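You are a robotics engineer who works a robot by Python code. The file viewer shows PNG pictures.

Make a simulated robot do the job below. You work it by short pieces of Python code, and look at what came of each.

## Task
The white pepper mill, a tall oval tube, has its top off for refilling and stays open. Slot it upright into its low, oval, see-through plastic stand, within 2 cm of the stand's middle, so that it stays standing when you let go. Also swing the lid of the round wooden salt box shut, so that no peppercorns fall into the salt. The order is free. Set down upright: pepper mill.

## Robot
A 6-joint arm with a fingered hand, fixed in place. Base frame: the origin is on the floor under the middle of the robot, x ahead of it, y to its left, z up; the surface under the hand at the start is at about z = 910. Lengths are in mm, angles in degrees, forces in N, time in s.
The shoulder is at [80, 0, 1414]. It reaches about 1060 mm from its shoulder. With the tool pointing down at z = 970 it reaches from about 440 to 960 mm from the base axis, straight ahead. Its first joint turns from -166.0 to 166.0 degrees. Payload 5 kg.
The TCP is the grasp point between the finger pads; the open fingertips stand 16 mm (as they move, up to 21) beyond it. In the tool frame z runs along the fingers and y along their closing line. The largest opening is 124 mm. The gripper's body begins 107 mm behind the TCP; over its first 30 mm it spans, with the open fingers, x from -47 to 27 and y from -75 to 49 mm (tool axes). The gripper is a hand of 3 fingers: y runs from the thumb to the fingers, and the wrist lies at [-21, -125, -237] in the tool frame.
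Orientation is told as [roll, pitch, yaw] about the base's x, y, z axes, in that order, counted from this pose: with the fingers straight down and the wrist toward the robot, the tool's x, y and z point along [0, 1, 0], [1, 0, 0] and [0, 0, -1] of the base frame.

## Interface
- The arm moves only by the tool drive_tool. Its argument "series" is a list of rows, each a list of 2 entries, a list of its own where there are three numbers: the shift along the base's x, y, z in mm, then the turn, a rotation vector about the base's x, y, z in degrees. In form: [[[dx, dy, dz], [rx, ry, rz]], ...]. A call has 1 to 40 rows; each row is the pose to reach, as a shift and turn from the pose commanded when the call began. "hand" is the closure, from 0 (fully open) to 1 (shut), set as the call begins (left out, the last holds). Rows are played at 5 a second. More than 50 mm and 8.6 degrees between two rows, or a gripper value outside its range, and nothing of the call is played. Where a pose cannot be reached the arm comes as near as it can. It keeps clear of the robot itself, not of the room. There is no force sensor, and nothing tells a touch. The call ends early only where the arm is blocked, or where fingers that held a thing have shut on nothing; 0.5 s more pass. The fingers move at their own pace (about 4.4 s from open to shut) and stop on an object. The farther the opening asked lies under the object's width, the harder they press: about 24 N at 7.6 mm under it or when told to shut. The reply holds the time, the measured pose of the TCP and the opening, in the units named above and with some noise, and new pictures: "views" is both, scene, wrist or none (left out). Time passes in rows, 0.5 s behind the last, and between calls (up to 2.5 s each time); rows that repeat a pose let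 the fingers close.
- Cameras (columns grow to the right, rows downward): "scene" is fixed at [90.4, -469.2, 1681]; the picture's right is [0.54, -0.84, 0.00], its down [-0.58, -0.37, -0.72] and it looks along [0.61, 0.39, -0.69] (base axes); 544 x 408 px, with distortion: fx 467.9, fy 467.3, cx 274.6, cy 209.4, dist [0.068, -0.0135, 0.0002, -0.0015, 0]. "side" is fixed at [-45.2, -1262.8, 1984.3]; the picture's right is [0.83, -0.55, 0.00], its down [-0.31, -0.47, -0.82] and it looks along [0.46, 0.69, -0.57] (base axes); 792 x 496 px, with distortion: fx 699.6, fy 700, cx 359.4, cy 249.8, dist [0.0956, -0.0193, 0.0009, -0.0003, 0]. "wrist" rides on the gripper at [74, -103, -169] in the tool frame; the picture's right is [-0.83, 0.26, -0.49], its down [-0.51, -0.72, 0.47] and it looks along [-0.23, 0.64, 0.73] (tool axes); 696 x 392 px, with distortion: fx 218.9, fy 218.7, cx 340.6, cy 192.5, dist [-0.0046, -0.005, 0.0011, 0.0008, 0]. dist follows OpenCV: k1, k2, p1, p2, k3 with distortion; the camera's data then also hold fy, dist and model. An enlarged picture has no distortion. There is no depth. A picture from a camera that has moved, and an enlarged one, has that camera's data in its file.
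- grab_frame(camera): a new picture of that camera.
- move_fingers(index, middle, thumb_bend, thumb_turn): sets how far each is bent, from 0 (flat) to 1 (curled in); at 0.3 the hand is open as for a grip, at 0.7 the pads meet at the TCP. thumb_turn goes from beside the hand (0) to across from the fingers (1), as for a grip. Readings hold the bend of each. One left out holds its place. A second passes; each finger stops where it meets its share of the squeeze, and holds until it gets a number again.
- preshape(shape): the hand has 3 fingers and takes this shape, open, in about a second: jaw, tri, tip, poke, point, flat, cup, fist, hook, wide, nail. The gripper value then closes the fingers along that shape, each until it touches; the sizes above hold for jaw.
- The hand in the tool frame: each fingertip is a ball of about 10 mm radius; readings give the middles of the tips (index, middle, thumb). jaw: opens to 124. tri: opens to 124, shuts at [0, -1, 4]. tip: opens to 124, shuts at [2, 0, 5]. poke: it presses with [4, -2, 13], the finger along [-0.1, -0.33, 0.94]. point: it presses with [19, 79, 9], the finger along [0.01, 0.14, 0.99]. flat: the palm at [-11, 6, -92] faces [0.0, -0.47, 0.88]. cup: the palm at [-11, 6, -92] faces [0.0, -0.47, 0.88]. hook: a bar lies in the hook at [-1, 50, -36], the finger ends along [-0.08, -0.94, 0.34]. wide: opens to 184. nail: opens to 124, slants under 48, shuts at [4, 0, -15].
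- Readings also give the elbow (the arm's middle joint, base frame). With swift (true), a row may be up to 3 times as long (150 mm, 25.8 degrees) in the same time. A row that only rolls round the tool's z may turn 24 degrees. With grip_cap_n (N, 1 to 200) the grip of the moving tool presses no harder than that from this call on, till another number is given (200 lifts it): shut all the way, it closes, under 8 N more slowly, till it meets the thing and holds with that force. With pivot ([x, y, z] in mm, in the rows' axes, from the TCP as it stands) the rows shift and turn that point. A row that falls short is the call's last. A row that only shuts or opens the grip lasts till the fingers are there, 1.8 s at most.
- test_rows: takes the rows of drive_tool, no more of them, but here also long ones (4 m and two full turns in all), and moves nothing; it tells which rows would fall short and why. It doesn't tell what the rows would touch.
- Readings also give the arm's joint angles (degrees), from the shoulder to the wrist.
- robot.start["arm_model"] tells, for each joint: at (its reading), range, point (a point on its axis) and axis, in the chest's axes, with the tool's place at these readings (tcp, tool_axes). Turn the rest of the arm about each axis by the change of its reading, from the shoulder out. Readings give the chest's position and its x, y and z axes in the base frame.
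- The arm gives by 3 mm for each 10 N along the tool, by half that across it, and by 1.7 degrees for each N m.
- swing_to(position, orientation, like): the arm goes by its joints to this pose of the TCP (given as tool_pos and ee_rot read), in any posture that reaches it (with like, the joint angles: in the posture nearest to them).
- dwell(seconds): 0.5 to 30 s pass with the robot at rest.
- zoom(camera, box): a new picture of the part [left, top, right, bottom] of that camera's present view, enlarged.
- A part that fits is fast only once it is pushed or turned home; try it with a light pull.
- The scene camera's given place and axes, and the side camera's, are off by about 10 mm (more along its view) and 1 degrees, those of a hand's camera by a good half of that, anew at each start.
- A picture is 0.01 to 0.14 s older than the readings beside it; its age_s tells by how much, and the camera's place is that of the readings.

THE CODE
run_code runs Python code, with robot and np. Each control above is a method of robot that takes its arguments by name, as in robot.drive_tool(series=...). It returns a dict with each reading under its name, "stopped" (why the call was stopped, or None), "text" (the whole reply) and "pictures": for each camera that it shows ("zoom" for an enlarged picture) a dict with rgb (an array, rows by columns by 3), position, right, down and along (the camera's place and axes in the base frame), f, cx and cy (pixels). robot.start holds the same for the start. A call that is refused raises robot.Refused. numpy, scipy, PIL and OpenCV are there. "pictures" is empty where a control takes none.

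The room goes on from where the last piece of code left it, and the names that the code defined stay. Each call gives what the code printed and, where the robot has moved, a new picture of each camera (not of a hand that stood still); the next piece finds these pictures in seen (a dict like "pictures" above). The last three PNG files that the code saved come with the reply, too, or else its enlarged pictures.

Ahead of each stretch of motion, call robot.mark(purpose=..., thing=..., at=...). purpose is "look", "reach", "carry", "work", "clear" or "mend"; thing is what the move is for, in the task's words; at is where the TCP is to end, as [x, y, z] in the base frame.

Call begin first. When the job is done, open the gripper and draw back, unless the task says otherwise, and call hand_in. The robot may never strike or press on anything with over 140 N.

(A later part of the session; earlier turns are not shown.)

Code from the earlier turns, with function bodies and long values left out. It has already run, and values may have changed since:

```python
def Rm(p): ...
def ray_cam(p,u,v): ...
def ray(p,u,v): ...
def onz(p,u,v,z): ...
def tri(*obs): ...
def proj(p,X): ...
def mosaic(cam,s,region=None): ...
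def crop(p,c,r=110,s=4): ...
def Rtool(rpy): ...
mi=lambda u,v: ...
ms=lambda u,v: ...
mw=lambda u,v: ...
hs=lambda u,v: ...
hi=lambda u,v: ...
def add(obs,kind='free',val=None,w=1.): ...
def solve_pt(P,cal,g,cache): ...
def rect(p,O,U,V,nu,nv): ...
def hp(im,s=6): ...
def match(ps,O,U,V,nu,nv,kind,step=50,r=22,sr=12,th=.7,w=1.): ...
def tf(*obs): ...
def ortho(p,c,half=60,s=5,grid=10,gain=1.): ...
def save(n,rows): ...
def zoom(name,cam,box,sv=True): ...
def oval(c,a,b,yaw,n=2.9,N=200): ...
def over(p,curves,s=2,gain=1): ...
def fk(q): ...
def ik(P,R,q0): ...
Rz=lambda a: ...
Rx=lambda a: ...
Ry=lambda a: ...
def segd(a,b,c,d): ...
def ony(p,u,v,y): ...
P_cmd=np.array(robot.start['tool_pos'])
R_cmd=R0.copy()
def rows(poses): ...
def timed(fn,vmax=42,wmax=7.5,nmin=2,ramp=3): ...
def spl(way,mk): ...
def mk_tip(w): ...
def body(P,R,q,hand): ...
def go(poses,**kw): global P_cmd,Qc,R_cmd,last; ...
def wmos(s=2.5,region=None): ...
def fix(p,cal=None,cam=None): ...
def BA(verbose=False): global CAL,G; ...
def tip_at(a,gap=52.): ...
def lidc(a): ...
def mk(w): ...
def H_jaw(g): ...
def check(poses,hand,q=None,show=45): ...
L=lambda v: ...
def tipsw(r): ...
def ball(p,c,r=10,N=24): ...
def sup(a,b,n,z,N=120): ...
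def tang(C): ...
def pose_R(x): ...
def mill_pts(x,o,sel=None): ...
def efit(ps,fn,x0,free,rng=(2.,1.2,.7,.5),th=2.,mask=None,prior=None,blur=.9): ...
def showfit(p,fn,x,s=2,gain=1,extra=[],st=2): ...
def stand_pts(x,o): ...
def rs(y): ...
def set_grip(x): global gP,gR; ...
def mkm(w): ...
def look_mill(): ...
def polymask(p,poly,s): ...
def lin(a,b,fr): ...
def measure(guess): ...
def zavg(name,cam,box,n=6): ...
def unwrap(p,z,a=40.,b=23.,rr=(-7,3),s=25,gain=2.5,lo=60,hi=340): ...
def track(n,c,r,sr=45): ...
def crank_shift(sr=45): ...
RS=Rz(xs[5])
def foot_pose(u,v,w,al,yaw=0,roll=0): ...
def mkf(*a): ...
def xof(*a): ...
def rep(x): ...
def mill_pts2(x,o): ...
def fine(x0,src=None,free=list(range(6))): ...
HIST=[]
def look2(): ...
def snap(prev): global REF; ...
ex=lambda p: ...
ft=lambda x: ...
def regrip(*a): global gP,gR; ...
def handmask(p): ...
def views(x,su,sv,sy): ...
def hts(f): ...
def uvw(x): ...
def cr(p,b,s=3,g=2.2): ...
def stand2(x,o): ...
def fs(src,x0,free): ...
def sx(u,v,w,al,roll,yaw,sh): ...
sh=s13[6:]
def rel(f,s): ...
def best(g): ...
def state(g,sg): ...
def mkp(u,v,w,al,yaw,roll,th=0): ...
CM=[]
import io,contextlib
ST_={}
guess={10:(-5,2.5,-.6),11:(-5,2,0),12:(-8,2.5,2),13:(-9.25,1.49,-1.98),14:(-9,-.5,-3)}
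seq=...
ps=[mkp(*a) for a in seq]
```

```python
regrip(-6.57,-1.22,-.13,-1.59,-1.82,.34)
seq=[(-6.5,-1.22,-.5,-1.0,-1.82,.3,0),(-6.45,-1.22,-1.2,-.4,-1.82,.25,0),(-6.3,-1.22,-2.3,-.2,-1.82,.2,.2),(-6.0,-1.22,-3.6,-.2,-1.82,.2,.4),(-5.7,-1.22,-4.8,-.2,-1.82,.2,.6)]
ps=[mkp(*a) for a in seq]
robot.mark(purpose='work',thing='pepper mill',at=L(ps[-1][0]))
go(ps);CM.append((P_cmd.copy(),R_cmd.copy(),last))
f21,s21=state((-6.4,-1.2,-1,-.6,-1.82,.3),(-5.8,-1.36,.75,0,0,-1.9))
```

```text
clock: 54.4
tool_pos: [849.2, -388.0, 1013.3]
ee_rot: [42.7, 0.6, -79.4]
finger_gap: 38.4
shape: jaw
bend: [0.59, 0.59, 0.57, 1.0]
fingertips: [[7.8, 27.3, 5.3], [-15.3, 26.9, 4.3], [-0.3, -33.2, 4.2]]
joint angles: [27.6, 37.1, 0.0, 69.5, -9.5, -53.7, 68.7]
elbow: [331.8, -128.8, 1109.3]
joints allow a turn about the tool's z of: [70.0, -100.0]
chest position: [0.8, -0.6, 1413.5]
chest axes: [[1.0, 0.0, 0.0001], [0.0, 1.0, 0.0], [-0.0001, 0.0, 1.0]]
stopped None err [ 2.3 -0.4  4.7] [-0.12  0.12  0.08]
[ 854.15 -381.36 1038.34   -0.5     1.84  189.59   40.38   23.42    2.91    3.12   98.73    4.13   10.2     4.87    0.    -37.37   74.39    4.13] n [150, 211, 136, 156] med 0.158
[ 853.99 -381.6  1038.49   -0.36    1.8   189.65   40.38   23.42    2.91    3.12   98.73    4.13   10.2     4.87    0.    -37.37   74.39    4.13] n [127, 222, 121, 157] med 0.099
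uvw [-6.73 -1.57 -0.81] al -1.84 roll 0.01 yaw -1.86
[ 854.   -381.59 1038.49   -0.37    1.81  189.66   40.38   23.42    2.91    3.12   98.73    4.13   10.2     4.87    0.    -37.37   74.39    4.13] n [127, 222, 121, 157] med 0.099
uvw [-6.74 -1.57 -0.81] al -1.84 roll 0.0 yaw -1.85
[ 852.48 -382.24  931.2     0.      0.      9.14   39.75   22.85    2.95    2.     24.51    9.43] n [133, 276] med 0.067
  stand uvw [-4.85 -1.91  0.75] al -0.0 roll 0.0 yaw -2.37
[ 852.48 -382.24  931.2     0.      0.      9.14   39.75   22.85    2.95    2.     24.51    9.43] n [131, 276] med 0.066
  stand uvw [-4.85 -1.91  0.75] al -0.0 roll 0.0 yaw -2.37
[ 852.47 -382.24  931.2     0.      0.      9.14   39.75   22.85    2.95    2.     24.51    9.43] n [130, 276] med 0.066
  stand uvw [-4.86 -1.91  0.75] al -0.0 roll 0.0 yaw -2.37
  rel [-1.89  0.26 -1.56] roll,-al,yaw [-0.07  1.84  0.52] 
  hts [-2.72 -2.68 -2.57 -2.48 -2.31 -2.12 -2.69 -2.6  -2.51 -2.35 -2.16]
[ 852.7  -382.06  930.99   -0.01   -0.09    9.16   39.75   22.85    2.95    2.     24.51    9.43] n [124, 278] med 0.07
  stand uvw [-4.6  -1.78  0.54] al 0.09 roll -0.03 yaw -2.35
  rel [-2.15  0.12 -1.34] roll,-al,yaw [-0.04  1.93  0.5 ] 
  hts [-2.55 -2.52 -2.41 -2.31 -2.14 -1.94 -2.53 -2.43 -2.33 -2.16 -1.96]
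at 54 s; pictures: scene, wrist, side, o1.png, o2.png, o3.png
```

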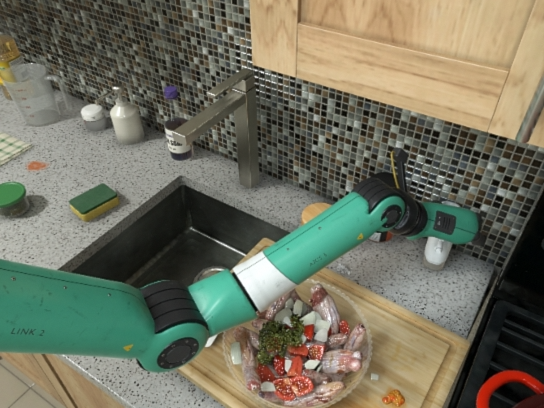

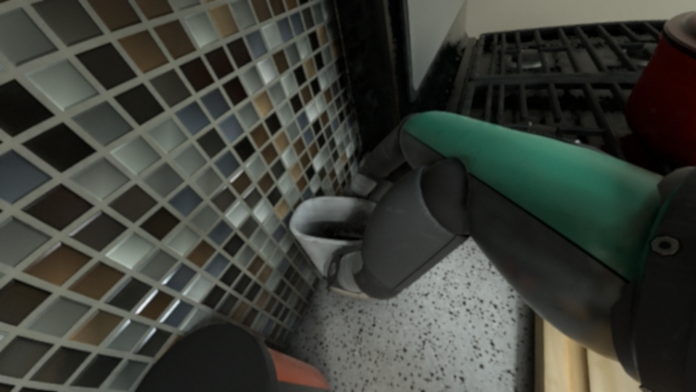

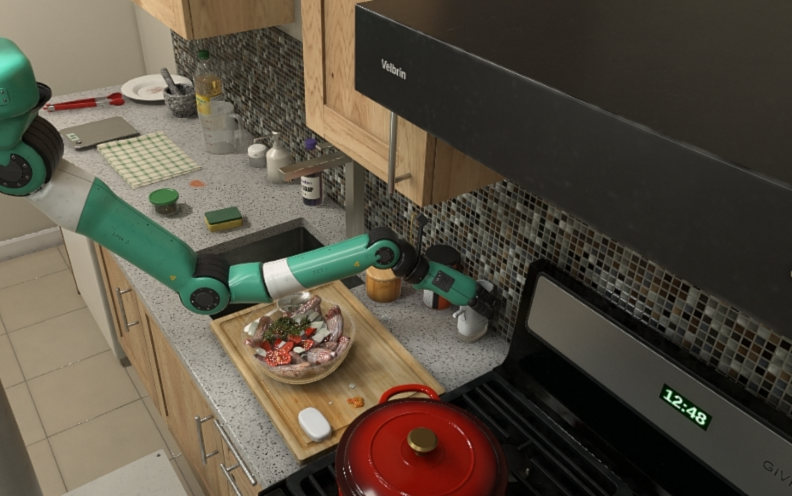

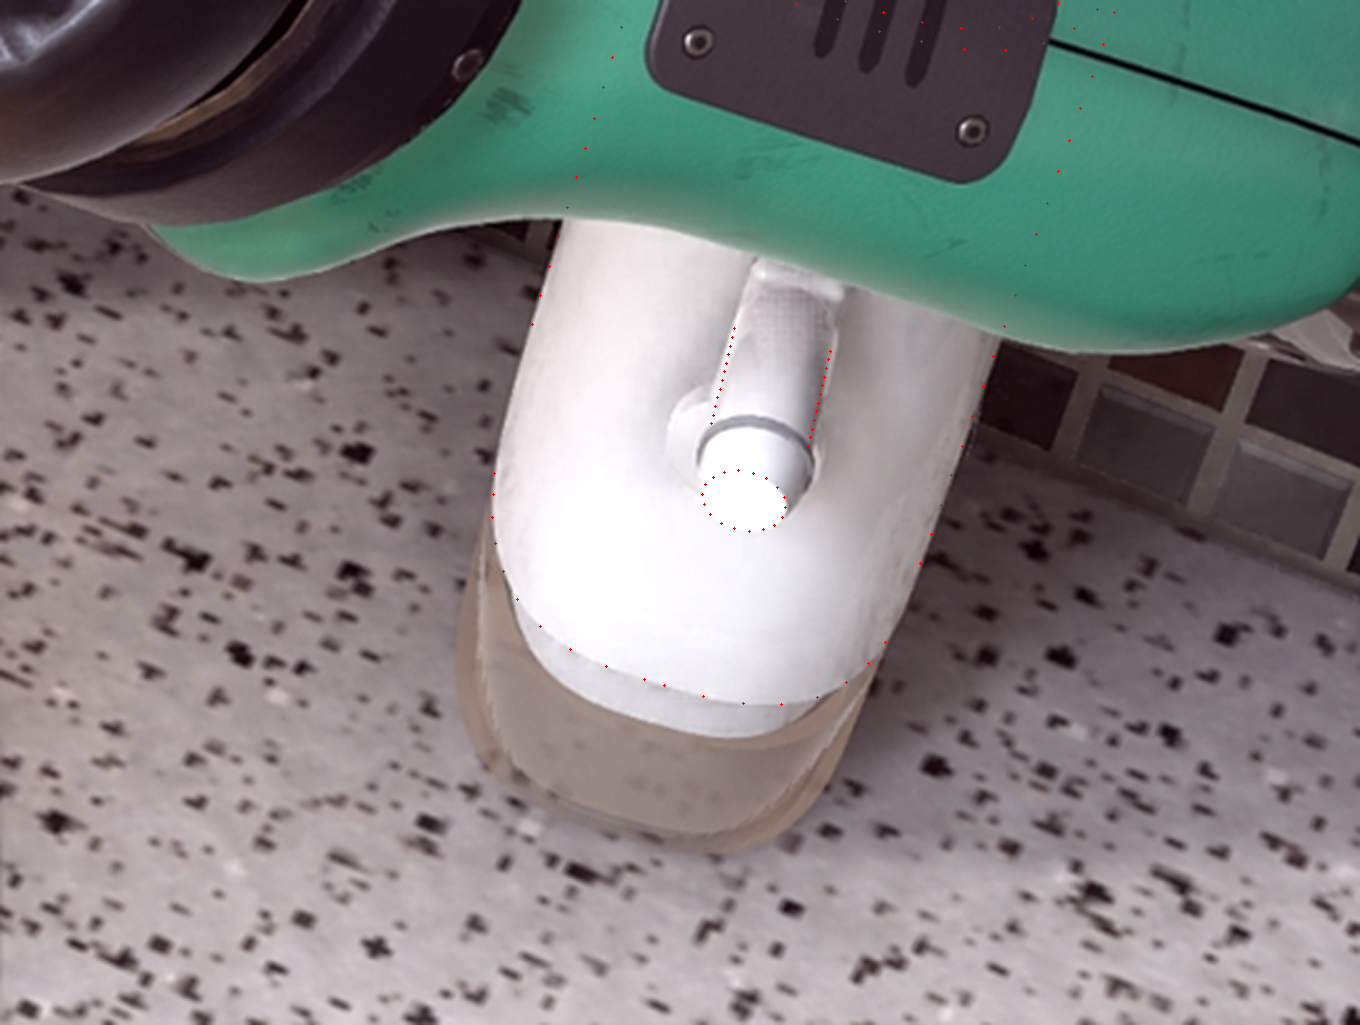

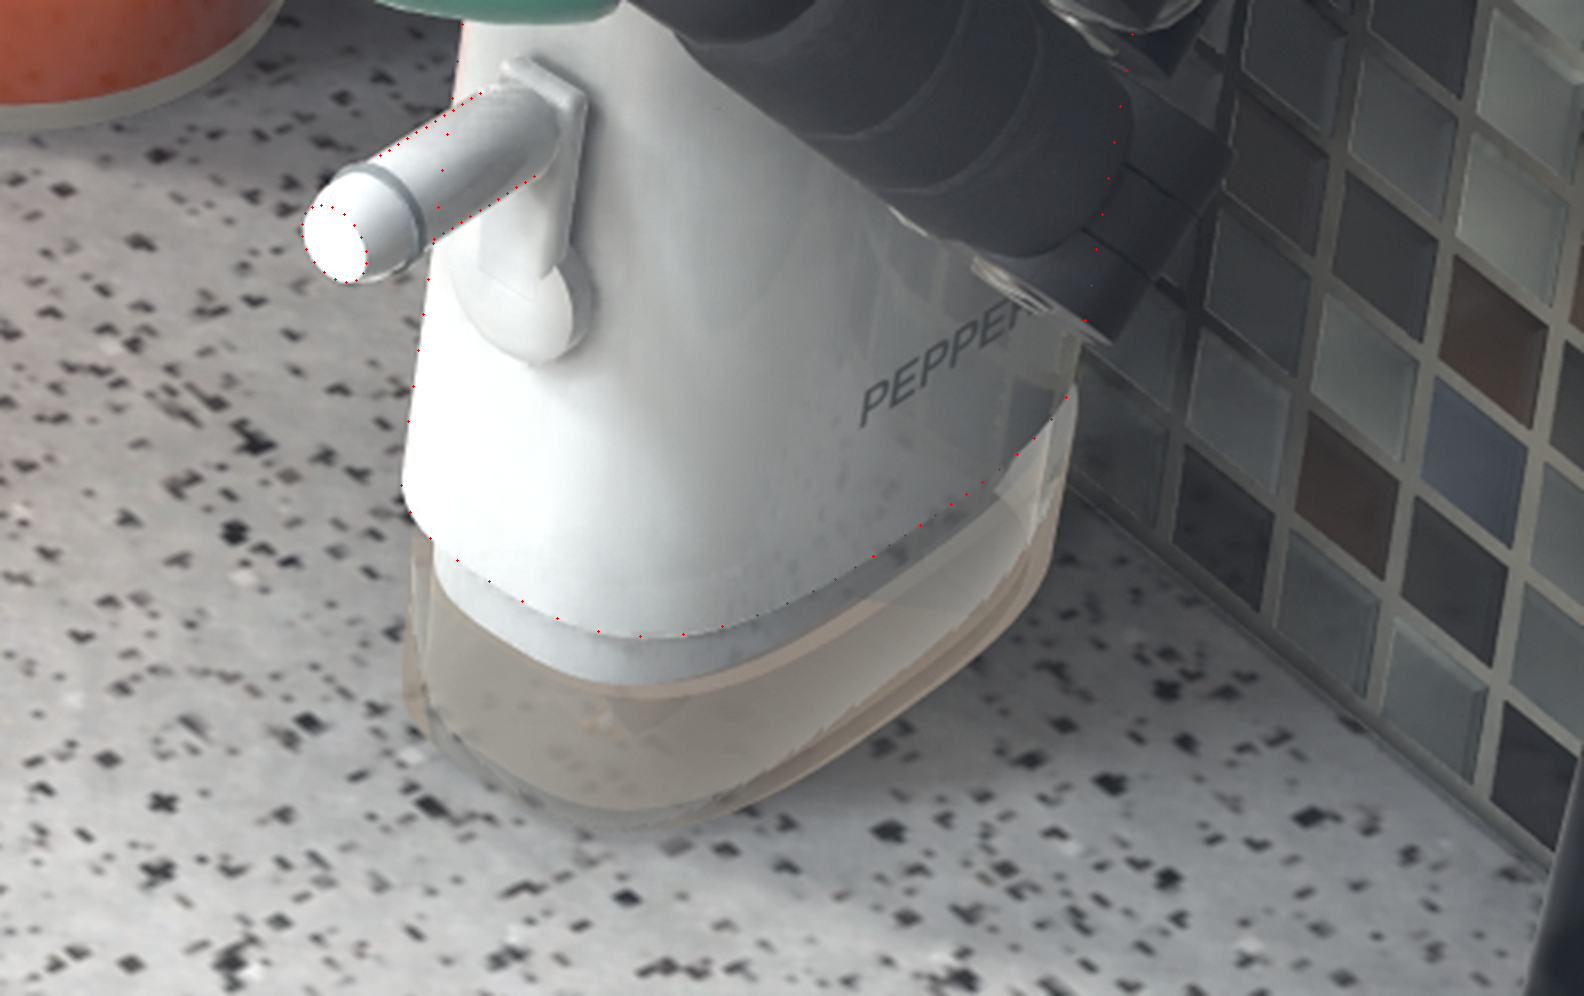

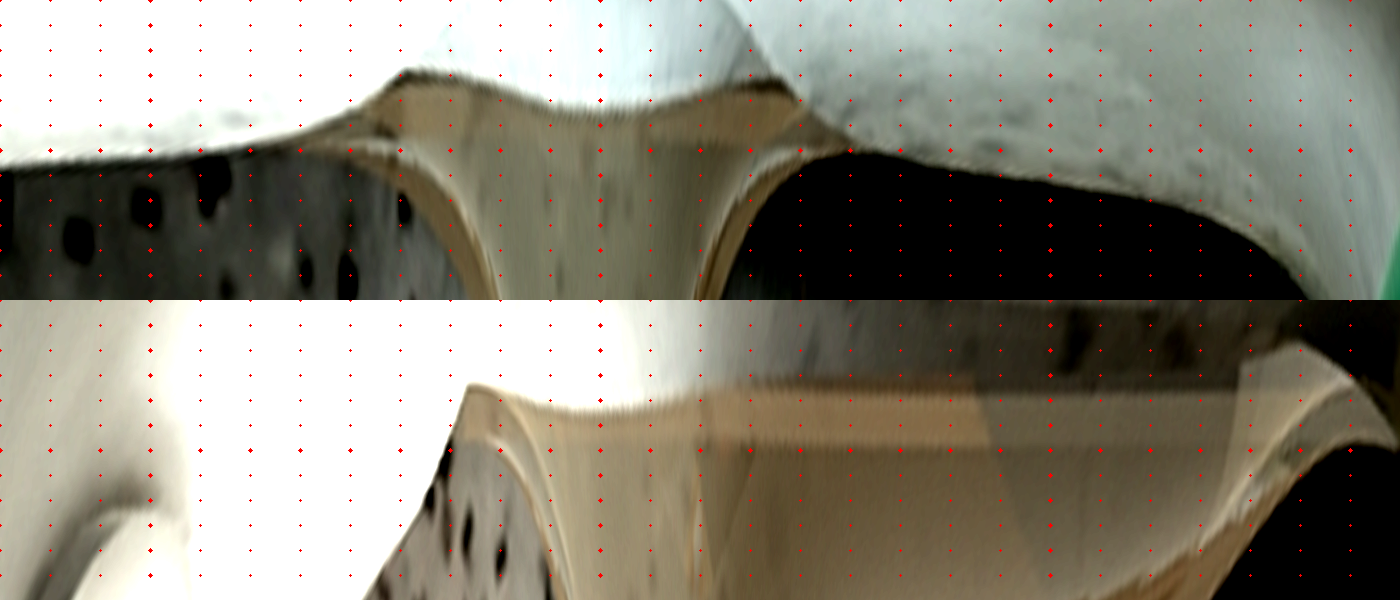

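```python
seq=[(-6.3,-1.3,-3.2,-.25,-1.85,.2,.2),(-6.7,-1.4,-1.2,-.3,-1.9,.2,0),(-6.7,-1.5,1.0,-.3,-2.05,.2,0),(-5.9,-1.65,2.2,-.3,-2.2,.2,0),(-5.2,-1.7,2.0,-.3,-2.3,.2,0),(-5.1,-1.7,.8,-.3,-2.3,.2,0)]
ps=[mkp(*a) for a in seq]
robot.mark(purpose='mend',thing='pepper mill',at=L(ps[-1][0]))
go(ps);CM.append((P_cmd.copy(),R_cmd.copy(),last))
f22,s22=state((-4.9,-1.7,1,-.3,-2.3,.2),(-4.8,-1.85,.75,0,0,-2.36))
```

```text
clock: 56.1
tool_pos: [848.1, -388.5, 1016.2]
ee_rot: [42.0, 0.7, -79.9]
finger_gap: 38.4
shape: jaw
bend: [0.59, 0.59, 0.57, 1.0]
fingertips: [[7.8, 27.3, 5.3], [-15.3, 26.9, 4.3], [-0.3, -33.2, 4.2]]
joint angles: [27.4, 37.6, 0.0, 69.6, -10.2, -55.1, 69.2]
elbow: [332.3, -131.0, 1108.4]
joints allow a turn about the tool's z of: [70.0, -100.0]
chest position: [1.0, -0.7, 1413.5]
chest axes: [[1.0, 0.0, -0.0001], [0.0, 1.0, 0.0001], [0.0001, -0.0001, 1.0]]
stopped None err [ 0.4 -0.6  2. ] [-0.03  0.13  0.06]
[ 852.89 -382.11 1041.39   -0.03    0.18  189.21   40.38   23.42    2.91    3.12   98.73    4.13   10.2     4.87    0.    -37.37   74.39    4.13] n [134, 218, 130, 160] med 0.179
[ 852.83 -382.31 1041.49    0.09    0.17  189.25   40.38   23.42    2.91    3.12   98.73    4.13   10.2     4.87    0.    -37.37   74.39    4.13] n [111, 223, 121, 156] med 0.097
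uvw [-4.8  -1.81  2.14] al -0.14 roll 0.13 yaw -2.26
[ 852.83 -382.31 1041.49    0.09    0.17  189.26   40.38   23.42    2.91    3.12   98.73    4.13   10.2     4.87    0.    -37.37   74.39    4.13] n [111, 224, 121, 156] med 0.098
uvw [-4.8  -1.81  2.14] al -0.15 roll 0.12 yaw -2.26
[ 852.61 -382.01  931.2     0.      0.      9.2    39.75   22.85    2.95    2.     24.51    9.43] n [165, 298] med 0.07
  stand uvw [-4.68 -1.71  0.75] al -0.0 roll 0.0 yaw -2.31
[ 852.6  -382.01  931.2     0.      0.      9.19   39.75   22.85    2.95    2.     24.51    9.43] n [165, 298] med 0.072
  stand uvw [-4.69 -1.71  0.75] al -0.0 roll 0.0 yaw -2.32
[ 852.6  -382.01  931.2     0.      0.      9.19   39.75   22.85    2.95    2.     24.51    9.43] n [165, 298] med 0.07
  stand uvw [-4.68 -1.71  0.75] al -0.0 roll 0.0 yaw -2.32
  rel [-0.12 -0.1   1.39] roll,-al,yaw [0.12 0.15 0.06] 
  hts [1.3  1.28 1.28 1.28 1.29 1.31 1.32 1.33 1.35 1.36 1.38]
[ 852.76 -381.88  931.05    0.04   -0.07    9.23   39.75   22.85    2.95    2.     24.51    9.43] n [160, 299] med 0.067
  stand uvw [-4.5  -1.62  0.6 ] al 0.07 roll 0.02 yaw -2.28
  rel [-0.29 -0.2   1.54] roll,-al,yaw [0.09 0.23 0.03] 
  hts [1.4  1.39 1.39 1.4  1.42 1.44 1.41 1.43 1.45 1.47 1.5 ]
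at 56 s; pictures: scene, wrist, side, o1.png, o2.png, o3.png
```

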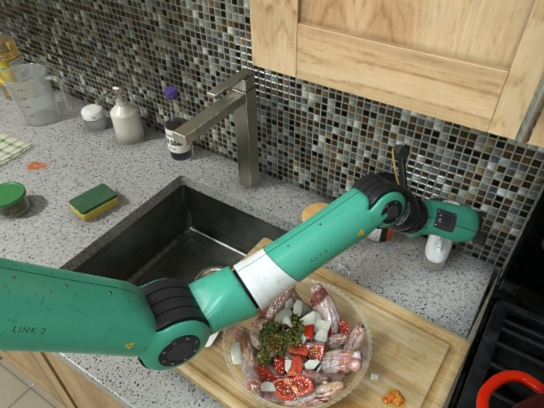

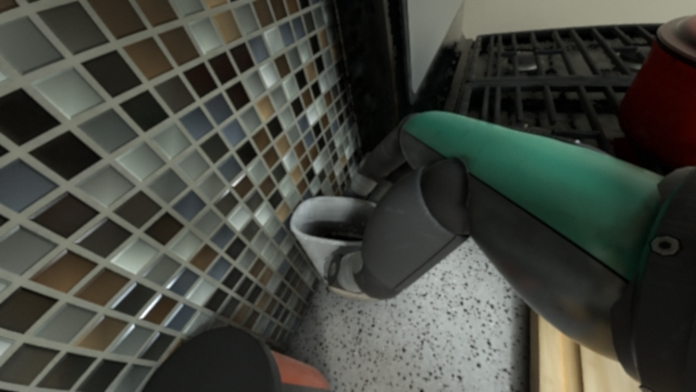

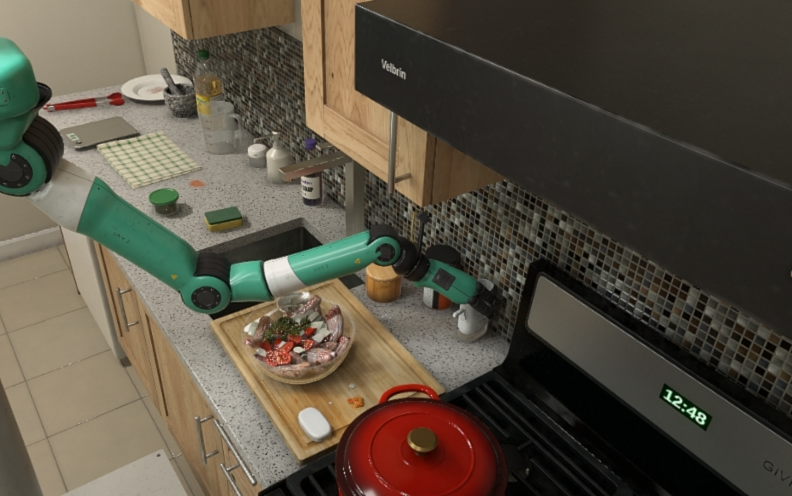

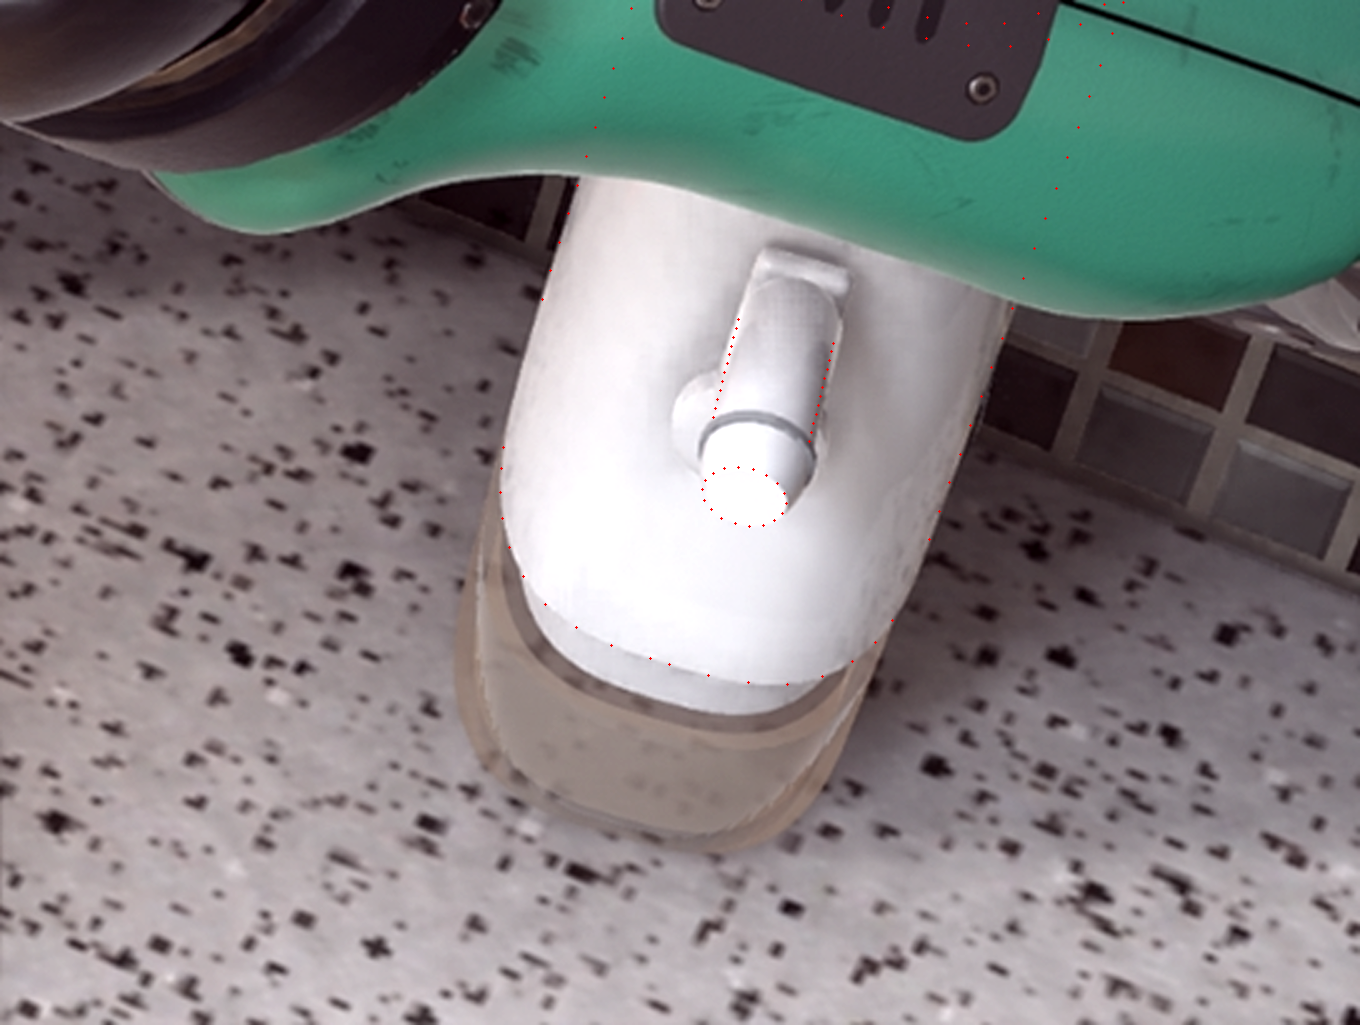

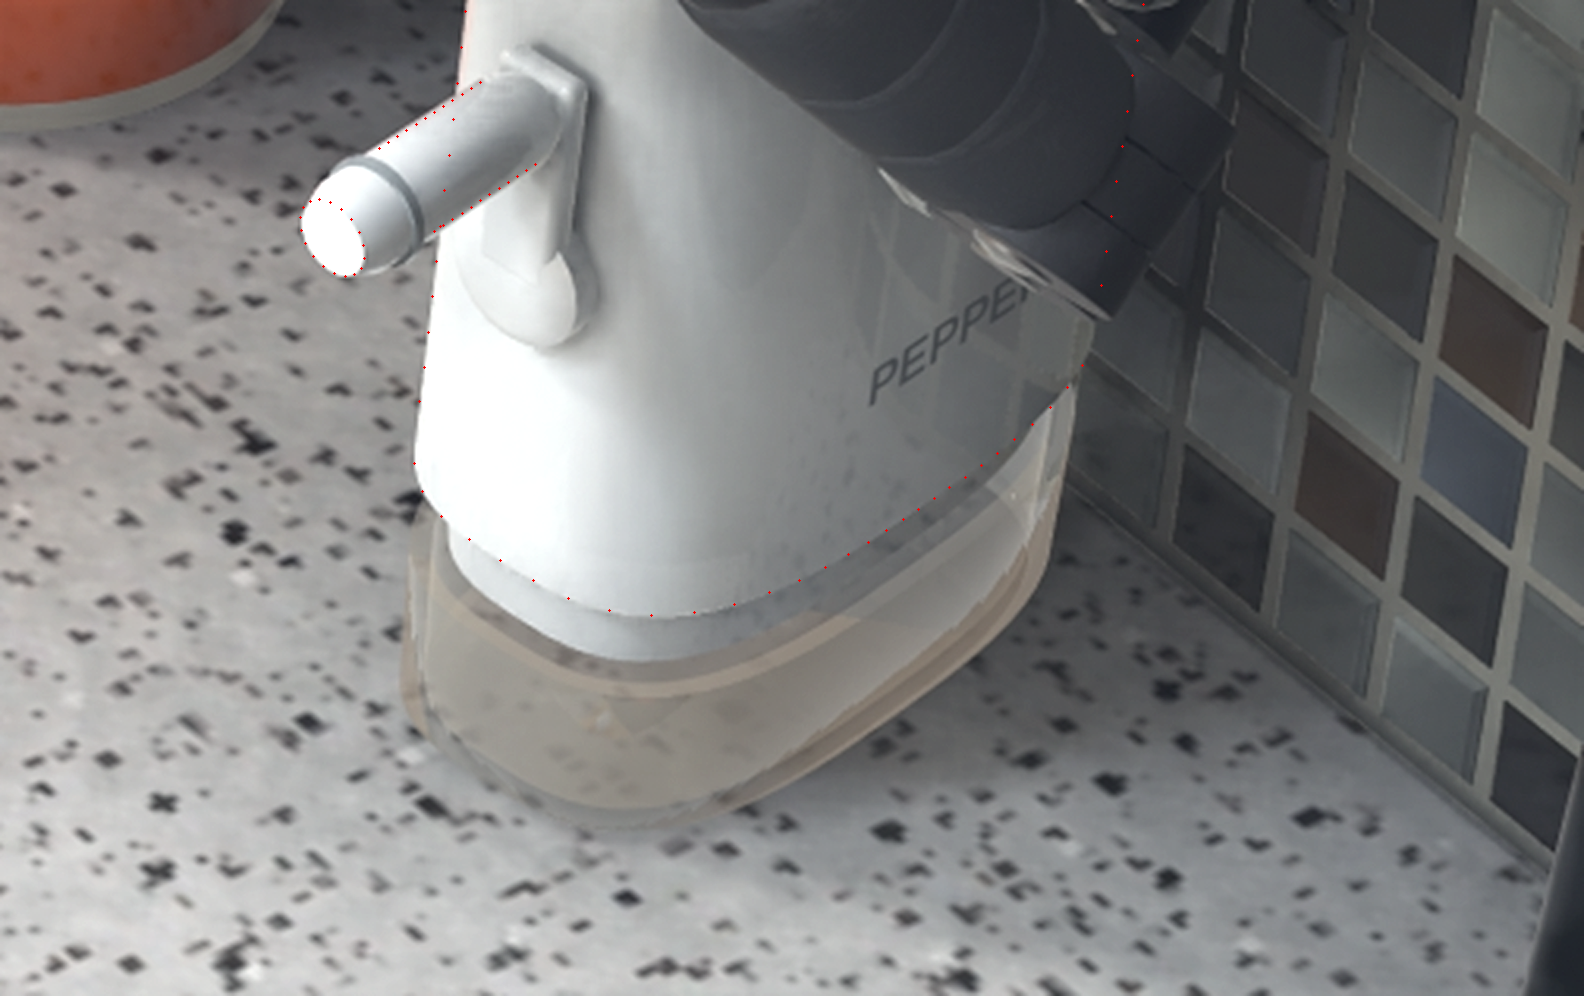

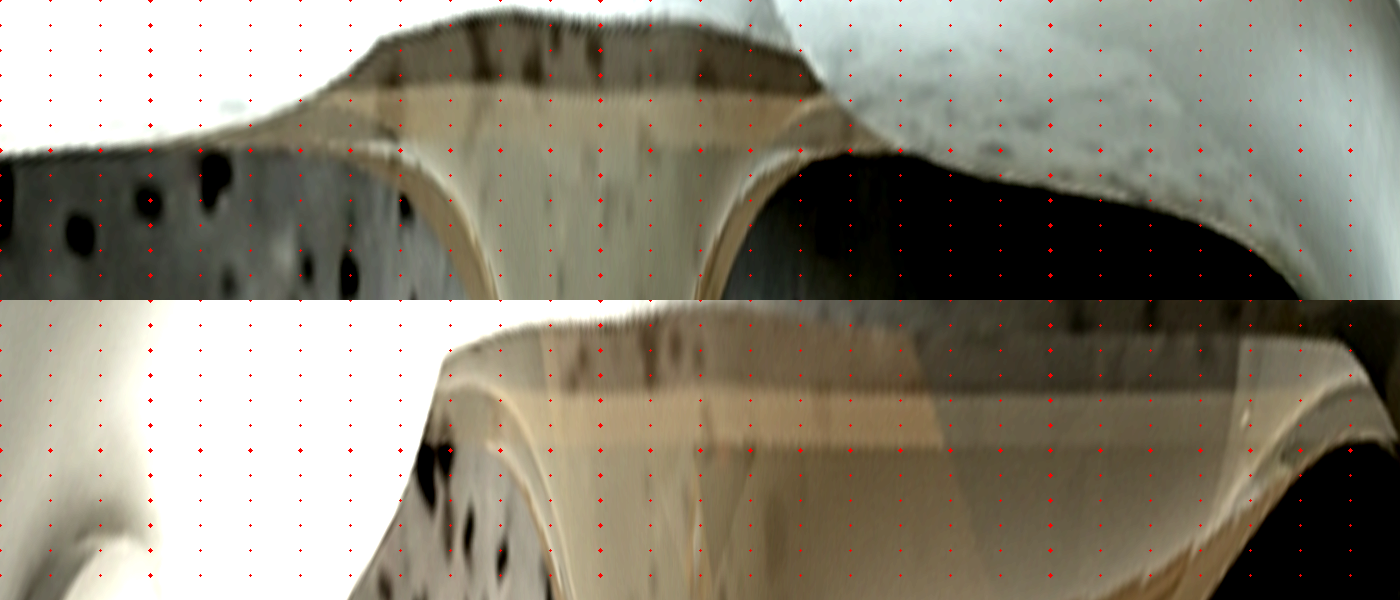

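```python
regrip(-4.8,-1.81,2.14,-.15,-2.26,.12)
seq=[(-4.8,-1.74,1.5,-.15,-2.26,.12,0),(-4.8,-1.67,.9,-.15,-2.26,.12,0),(-4.8,-1.6,.35,-.15,-2.26,.12,0)]
ps=[mkp(*a) for a in seq]
robot.mark(purpose='carry',thing='pepper mill',at=L(ps[-1][0]))
go(ps);CM.append((P_cmd.copy(),R_cmd.copy(),last))
f23,s23=state((-4.7,-1.6,.5,-.15,-2.3,.12),(-4.7,-1.7,.75,0,0,-2.32))
```

```text
clock: 56.9
tool_pos: [848.8, -387.1, 1013.9]
ee_rot: [42.0, 0.7, -79.9]
finger_gap: 38.4
shape: jaw
bend: [0.59, 0.59, 0.57, 1.0]
fingertips: [[7.8, 27.3, 5.3], [-15.3, 26.7, 4.3], [0.4, -33.0, 3.1]]
joint angles: [27.4, 37.6, 0.0, 69.3, -10.2, -54.8, 69.2]
elbow: [332.3, -131.0, 1108.4]
joints allow a turn about the tool's z of: [70.0, -100.0]
chest position: [1.0, -0.7, 1413.5]
chest axes: [[1.0, 0.0, -0.0001], [0.0, 1.0, 0.0], [0.0001, 0.0, 1.0]]
stopped None err [1.1 0.6 1.5] [-0.03  0.13  0.06]
[ 853.24 -382.06 1039.42   -0.13   -0.07  189.41   40.38   23.42    2.91    3.12   98.73    4.13   10.2     4.87    0.    -37.37   74.39    4.13] n [135, 206, 128, 156] med 0.18
[ 853.06 -382.4  1039.65    0.06   -0.08  189.48   40.38   23.42    2.91    3.12   98.73    4.13   10.2     4.87    0.    -37.37   74.39    4.13] n [113, 219, 116, 156] med 0.098
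uvw [-4.15 -2.09  0.3 ] al 0.09 roll 0.05 yaw -2.03
[ 853.05 -382.41 1039.65    0.06   -0.08  189.48   40.38   23.42    2.91    3.12   98.73    4.13   10.2     4.87    0.    -37.37   74.39    4.13] n [112, 219, 116, 156] med 0.099
uvw [-4.15 -2.1   0.3 ] al 0.09 roll 0.05 yaw -2.03
[ 852.6  -382.01  931.2     0.      0.      9.22   39.75   22.85    2.95    2.     24.51    9.43] n [161, 298] med 0.067
  stand uvw [-4.69 -1.71  0.75] al -0.0 roll 0.0 yaw -2.29
[ 852.6  -382.01  931.2     0.      0.      9.21   39.75   22.85    2.95    2.     24.51    9.43] n [161, 298] med 0.065
  stand uvw [-4.69 -1.71  0.75] al -0.0 roll 0.0 yaw -2.3
[ 852.6  -382.01  931.2     0.      0.      9.22   39.75   22.85    2.95    2.     24.51    9.43] n [161, 298] med 0.067
  stand uvw [-4.69 -1.71  0.75] al -0.0 roll 0.0 yaw -2.29
  rel [ 0.55 -0.37 -0.45] roll,-al,yaw [ 0.05 -0.09  0.26] 
  hts [-0.39 -0.4  -0.41 -0.41 -0.42 -0.43 -0.38 -0.38 -0.39 -0.39 -0.4 ]
[ 852.72 -381.95  931.15    0.06   -0.11    9.16   39.75   22.85    2.95    2.     24.51    9.43] n [162, 295] med 0.067
  stand uvw [-4.56 -1.68  0.7 ] al 0.12 roll 0.04 yaw -2.35
  rel [ 0.42 -0.41 -0.39] roll,-al,yaw [0.01 0.03 0.32] 
  hts [-0.41 -0.41 -0.41 -0.41 -0.41 -0.4  -0.41 -0.41 -0.41 -0.4  -0.4 ]
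at 57 s; pictures: scene, wrist, side, o1.png, o2.png, o3.png
```

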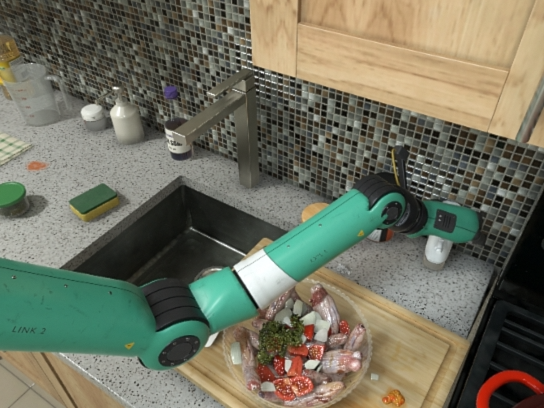

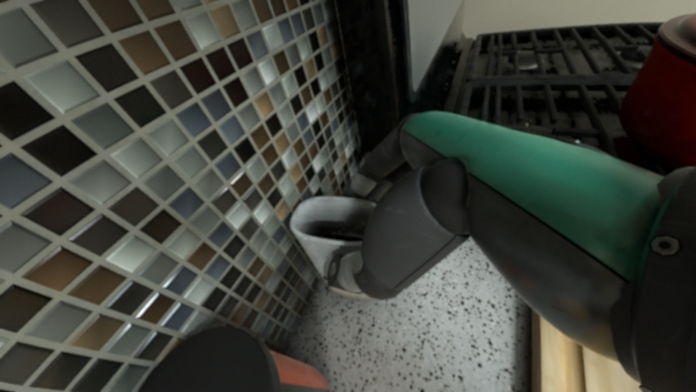

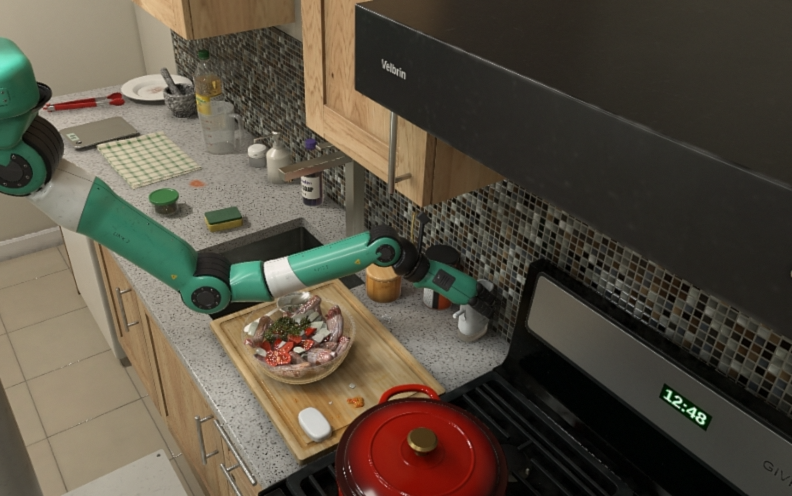

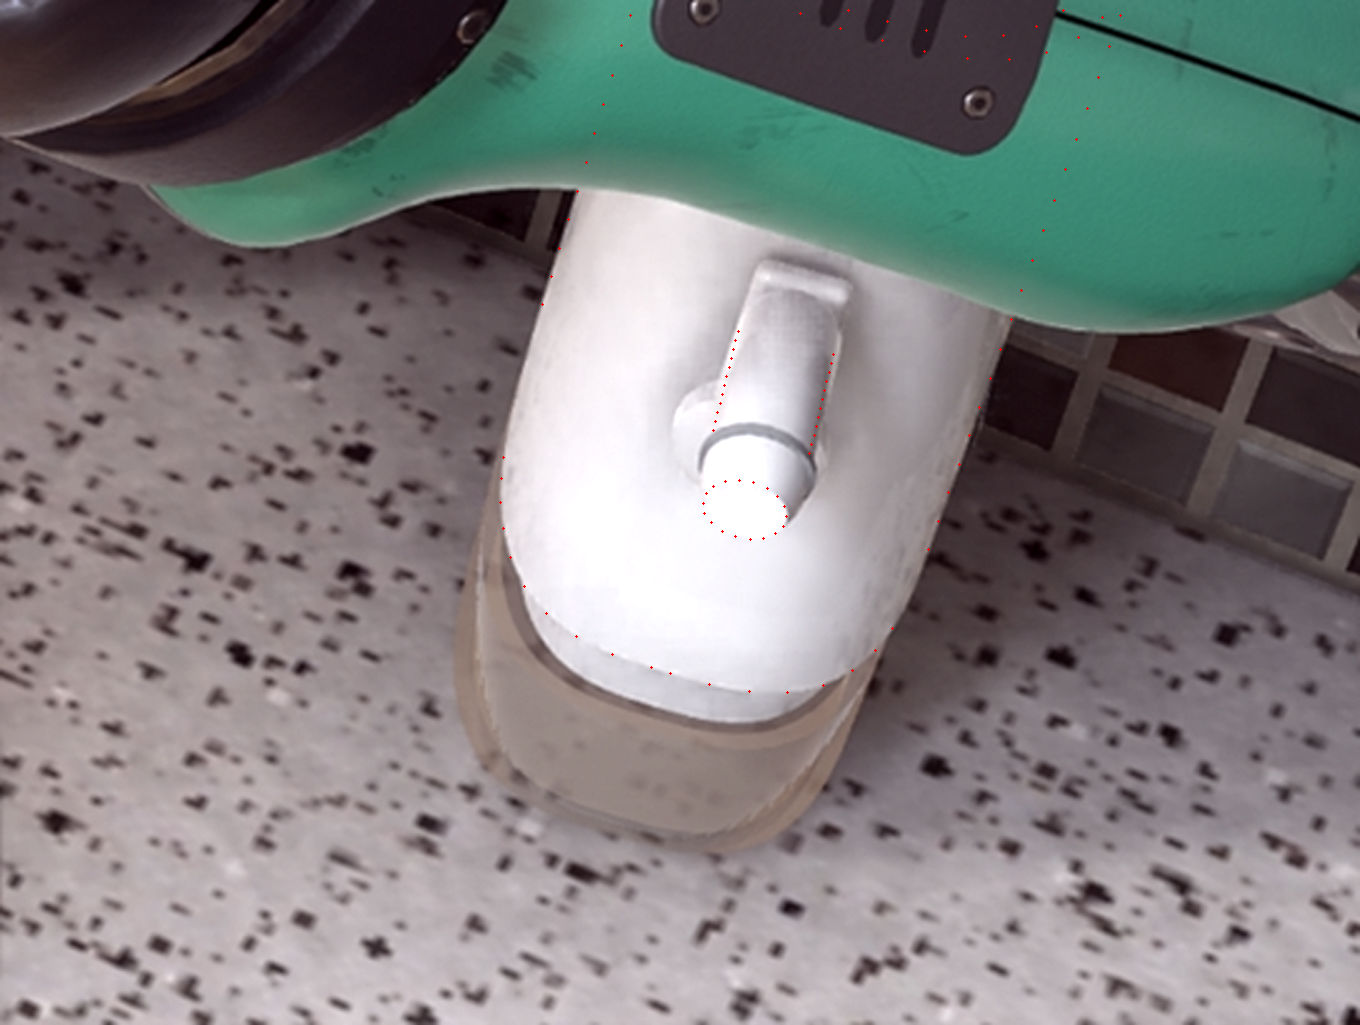

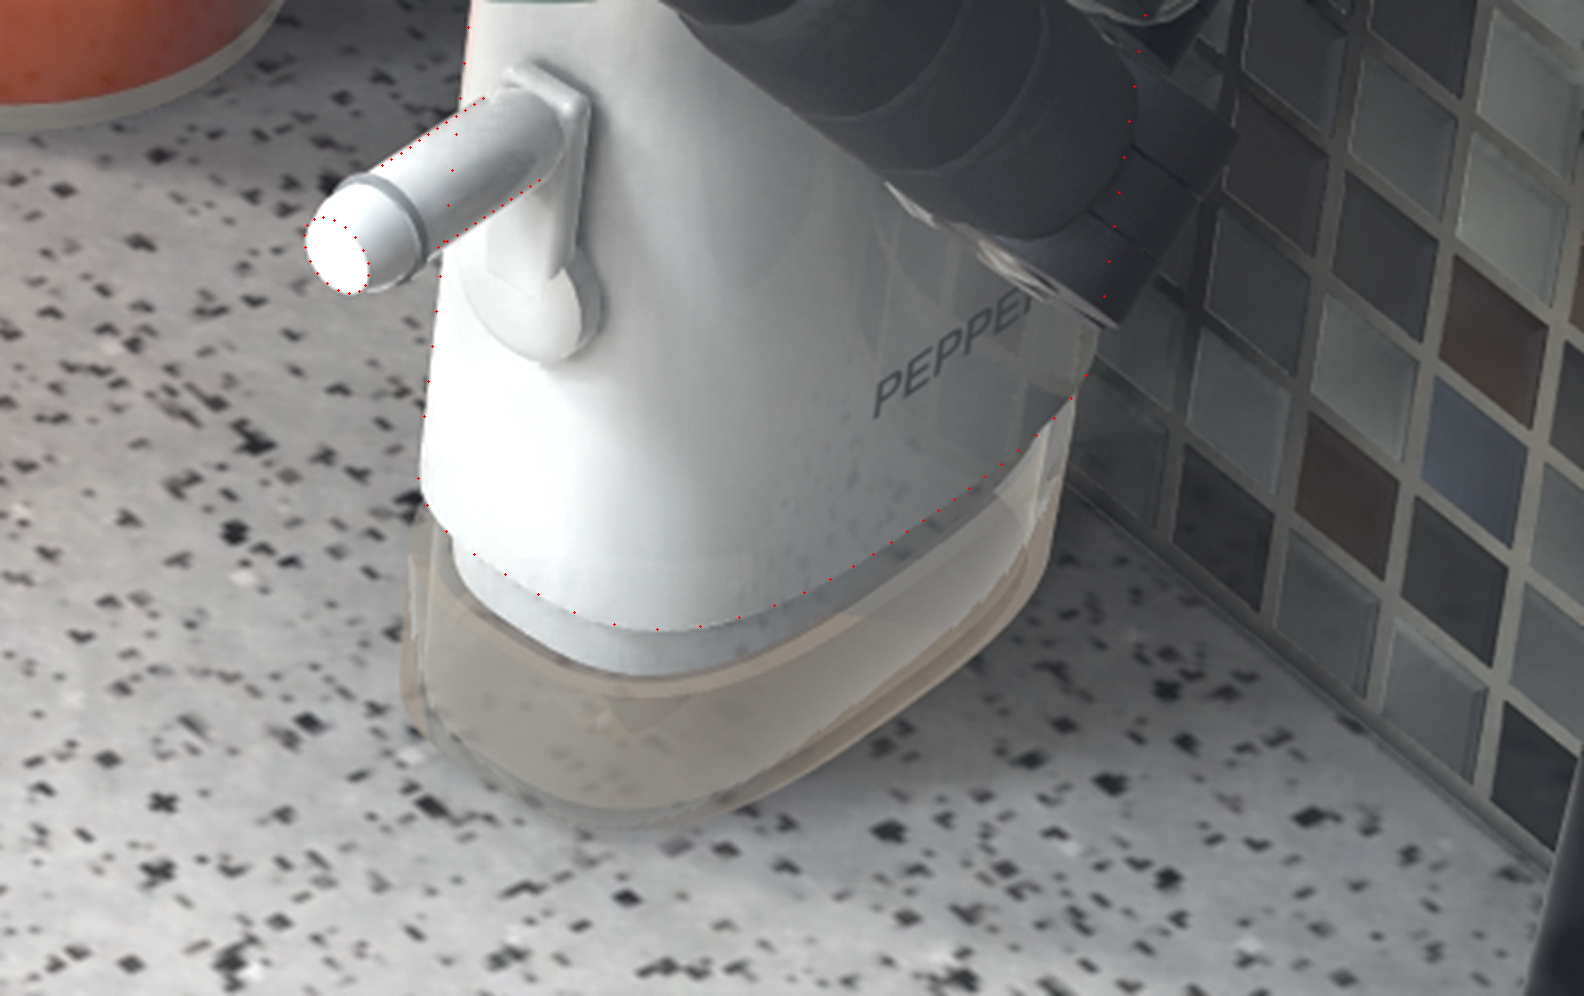

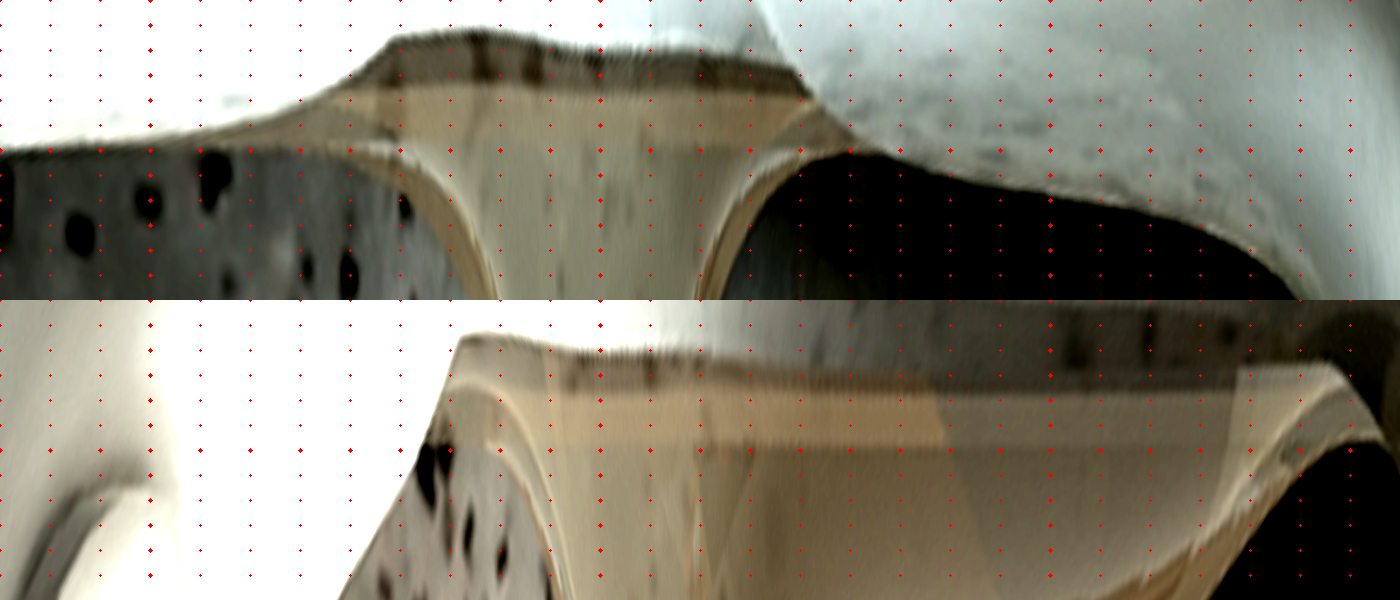

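```python
regrip(-4.15,-2.1,.3,.09,-2.03,.05)
seq=[(-4.55,-1.85,.4,.09,-2.03,.05,0),(-4.95,-1.55,.35,.09,-2.03,.05,0)]
ps=[mkp(*a) for a in seq]
robot.mark(purpose='carry',thing='pepper mill',at=L(ps[-1][0]))
go(ps);CM.append((P_cmd.copy(),R_cmd.copy(),last))
f24,s24=state((-4.7,-1.7,.3,.05,-2.1,.05),(-4.7,-1.7,.75,0,0,-2.32))
```

```text
clock: 57.4
tool_pos: [847.5, -388.5, 1012.5]
ee_rot: [42.0, 0.7, -79.9]
finger_gap: 38.4
shape: jaw
bend: [0.59, 0.59, 0.57, 1.0]
fingertips: [[7.8, 27.3, 5.3], [-13.9, 27.1, 6.0], [0.4, -33.0, 3.1]]
joint angles: [27.4, 37.4, 0.0, 69.6, -10.2, -54.9, 69.2]
elbow: [332.8, -130.8, 1110.3]
joints allow a turn about the tool's z of: [70.0, -100.0]
chest position: [0.9, -0.6, 1413.5]
chest axes: [[1.0, 0.0, 0.0], [0.0, 1.0, 0.0], [0.0, 0.0, 1.0]]
stopped None err [ 0.7 -1.2  0.1] [-0.03  0.13  0.06]
[ 852.63 -381.81 1039.32   -0.24    0.12  189.45   40.38   23.42    2.91    3.12   98.73    4.13   10.2     4.87    0.    -37.37   74.39    4.13] n [136, 209, 126, 159] med 0.168
[ 852.48 -382.07 1039.5    -0.09    0.1   189.54   40.38   23.42    2.91    3.12   98.73    4.13   10.2     4.87    0.    -37.37   74.39    4.13] n [111, 217, 120, 154] med 0.096
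uvw [-5.03 -1.87  0.15] al -0.12 roll -0.07 yaw -1.97
[ 852.47 -382.07 1039.5    -0.09    0.09  189.54   40.38   23.42    2.91    3.12   98.73    4.13   10.2     4.87    0.    -37.37   74.39    4.13] n [111, 217, 120, 154] med 0.096
uvw [-5.03 -1.87  0.15] al -0.11 roll -0.07 yaw -1.97
[ 852.48 -382.07  931.2     0.      0.      9.14   39.75   22.85    2.95    2.     24.51    9.43] n [136, 282] med 0.067
  stand uvw [-4.81 -1.75  0.75] al -0.0 roll 0.0 yaw -2.37
[ 852.48 -382.07  931.2     0.      0.      9.15   39.75   22.85    2.95    2.     24.51    9.43] n [136, 282] med 0.066
  stand uvw [-4.81 -1.75  0.75] al -0.0 roll 0.0 yaw -2.36
[ 852.48 -382.07  931.2     0.      0.      9.14   39.75   22.85    2.95    2.     24.51    9.43] n [136, 282] med 0.068
  stand uvw [-4.81 -1.75  0.75] al -0.0 roll 0.0 yaw -2.37
  rel [-0.21 -0.13 -0.6 ] roll,-al,yaw [-0.07  0.11  0.4 ] 
  hts [-0.67 -0.65 -0.64 -0.63 -0.62 -0.61 -0.67 -0.67 -0.67 -0.66 -0.65]
[ 852.68 -381.96  931.08    0.08   -0.15    9.08   39.75   22.85    2.95    2.     24.51    9.43] n [140, 277] med 0.058
  stand uvw [-4.6  -1.67  0.63] al 0.16 roll 0.05 yaw -2.43
  rel [-0.43 -0.22 -0.48] roll,-al,yaw [-0.13  0.27  0.46] 
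  hts [-0.64 -0.62 -0.6  -0.58 -0.55 -0.52 -0.66 -0.65 -0.64 -0.63 -0.6 ]
at 57 s; pictures: scene, wrist, side, o1.png, o2.png, o3.png
```

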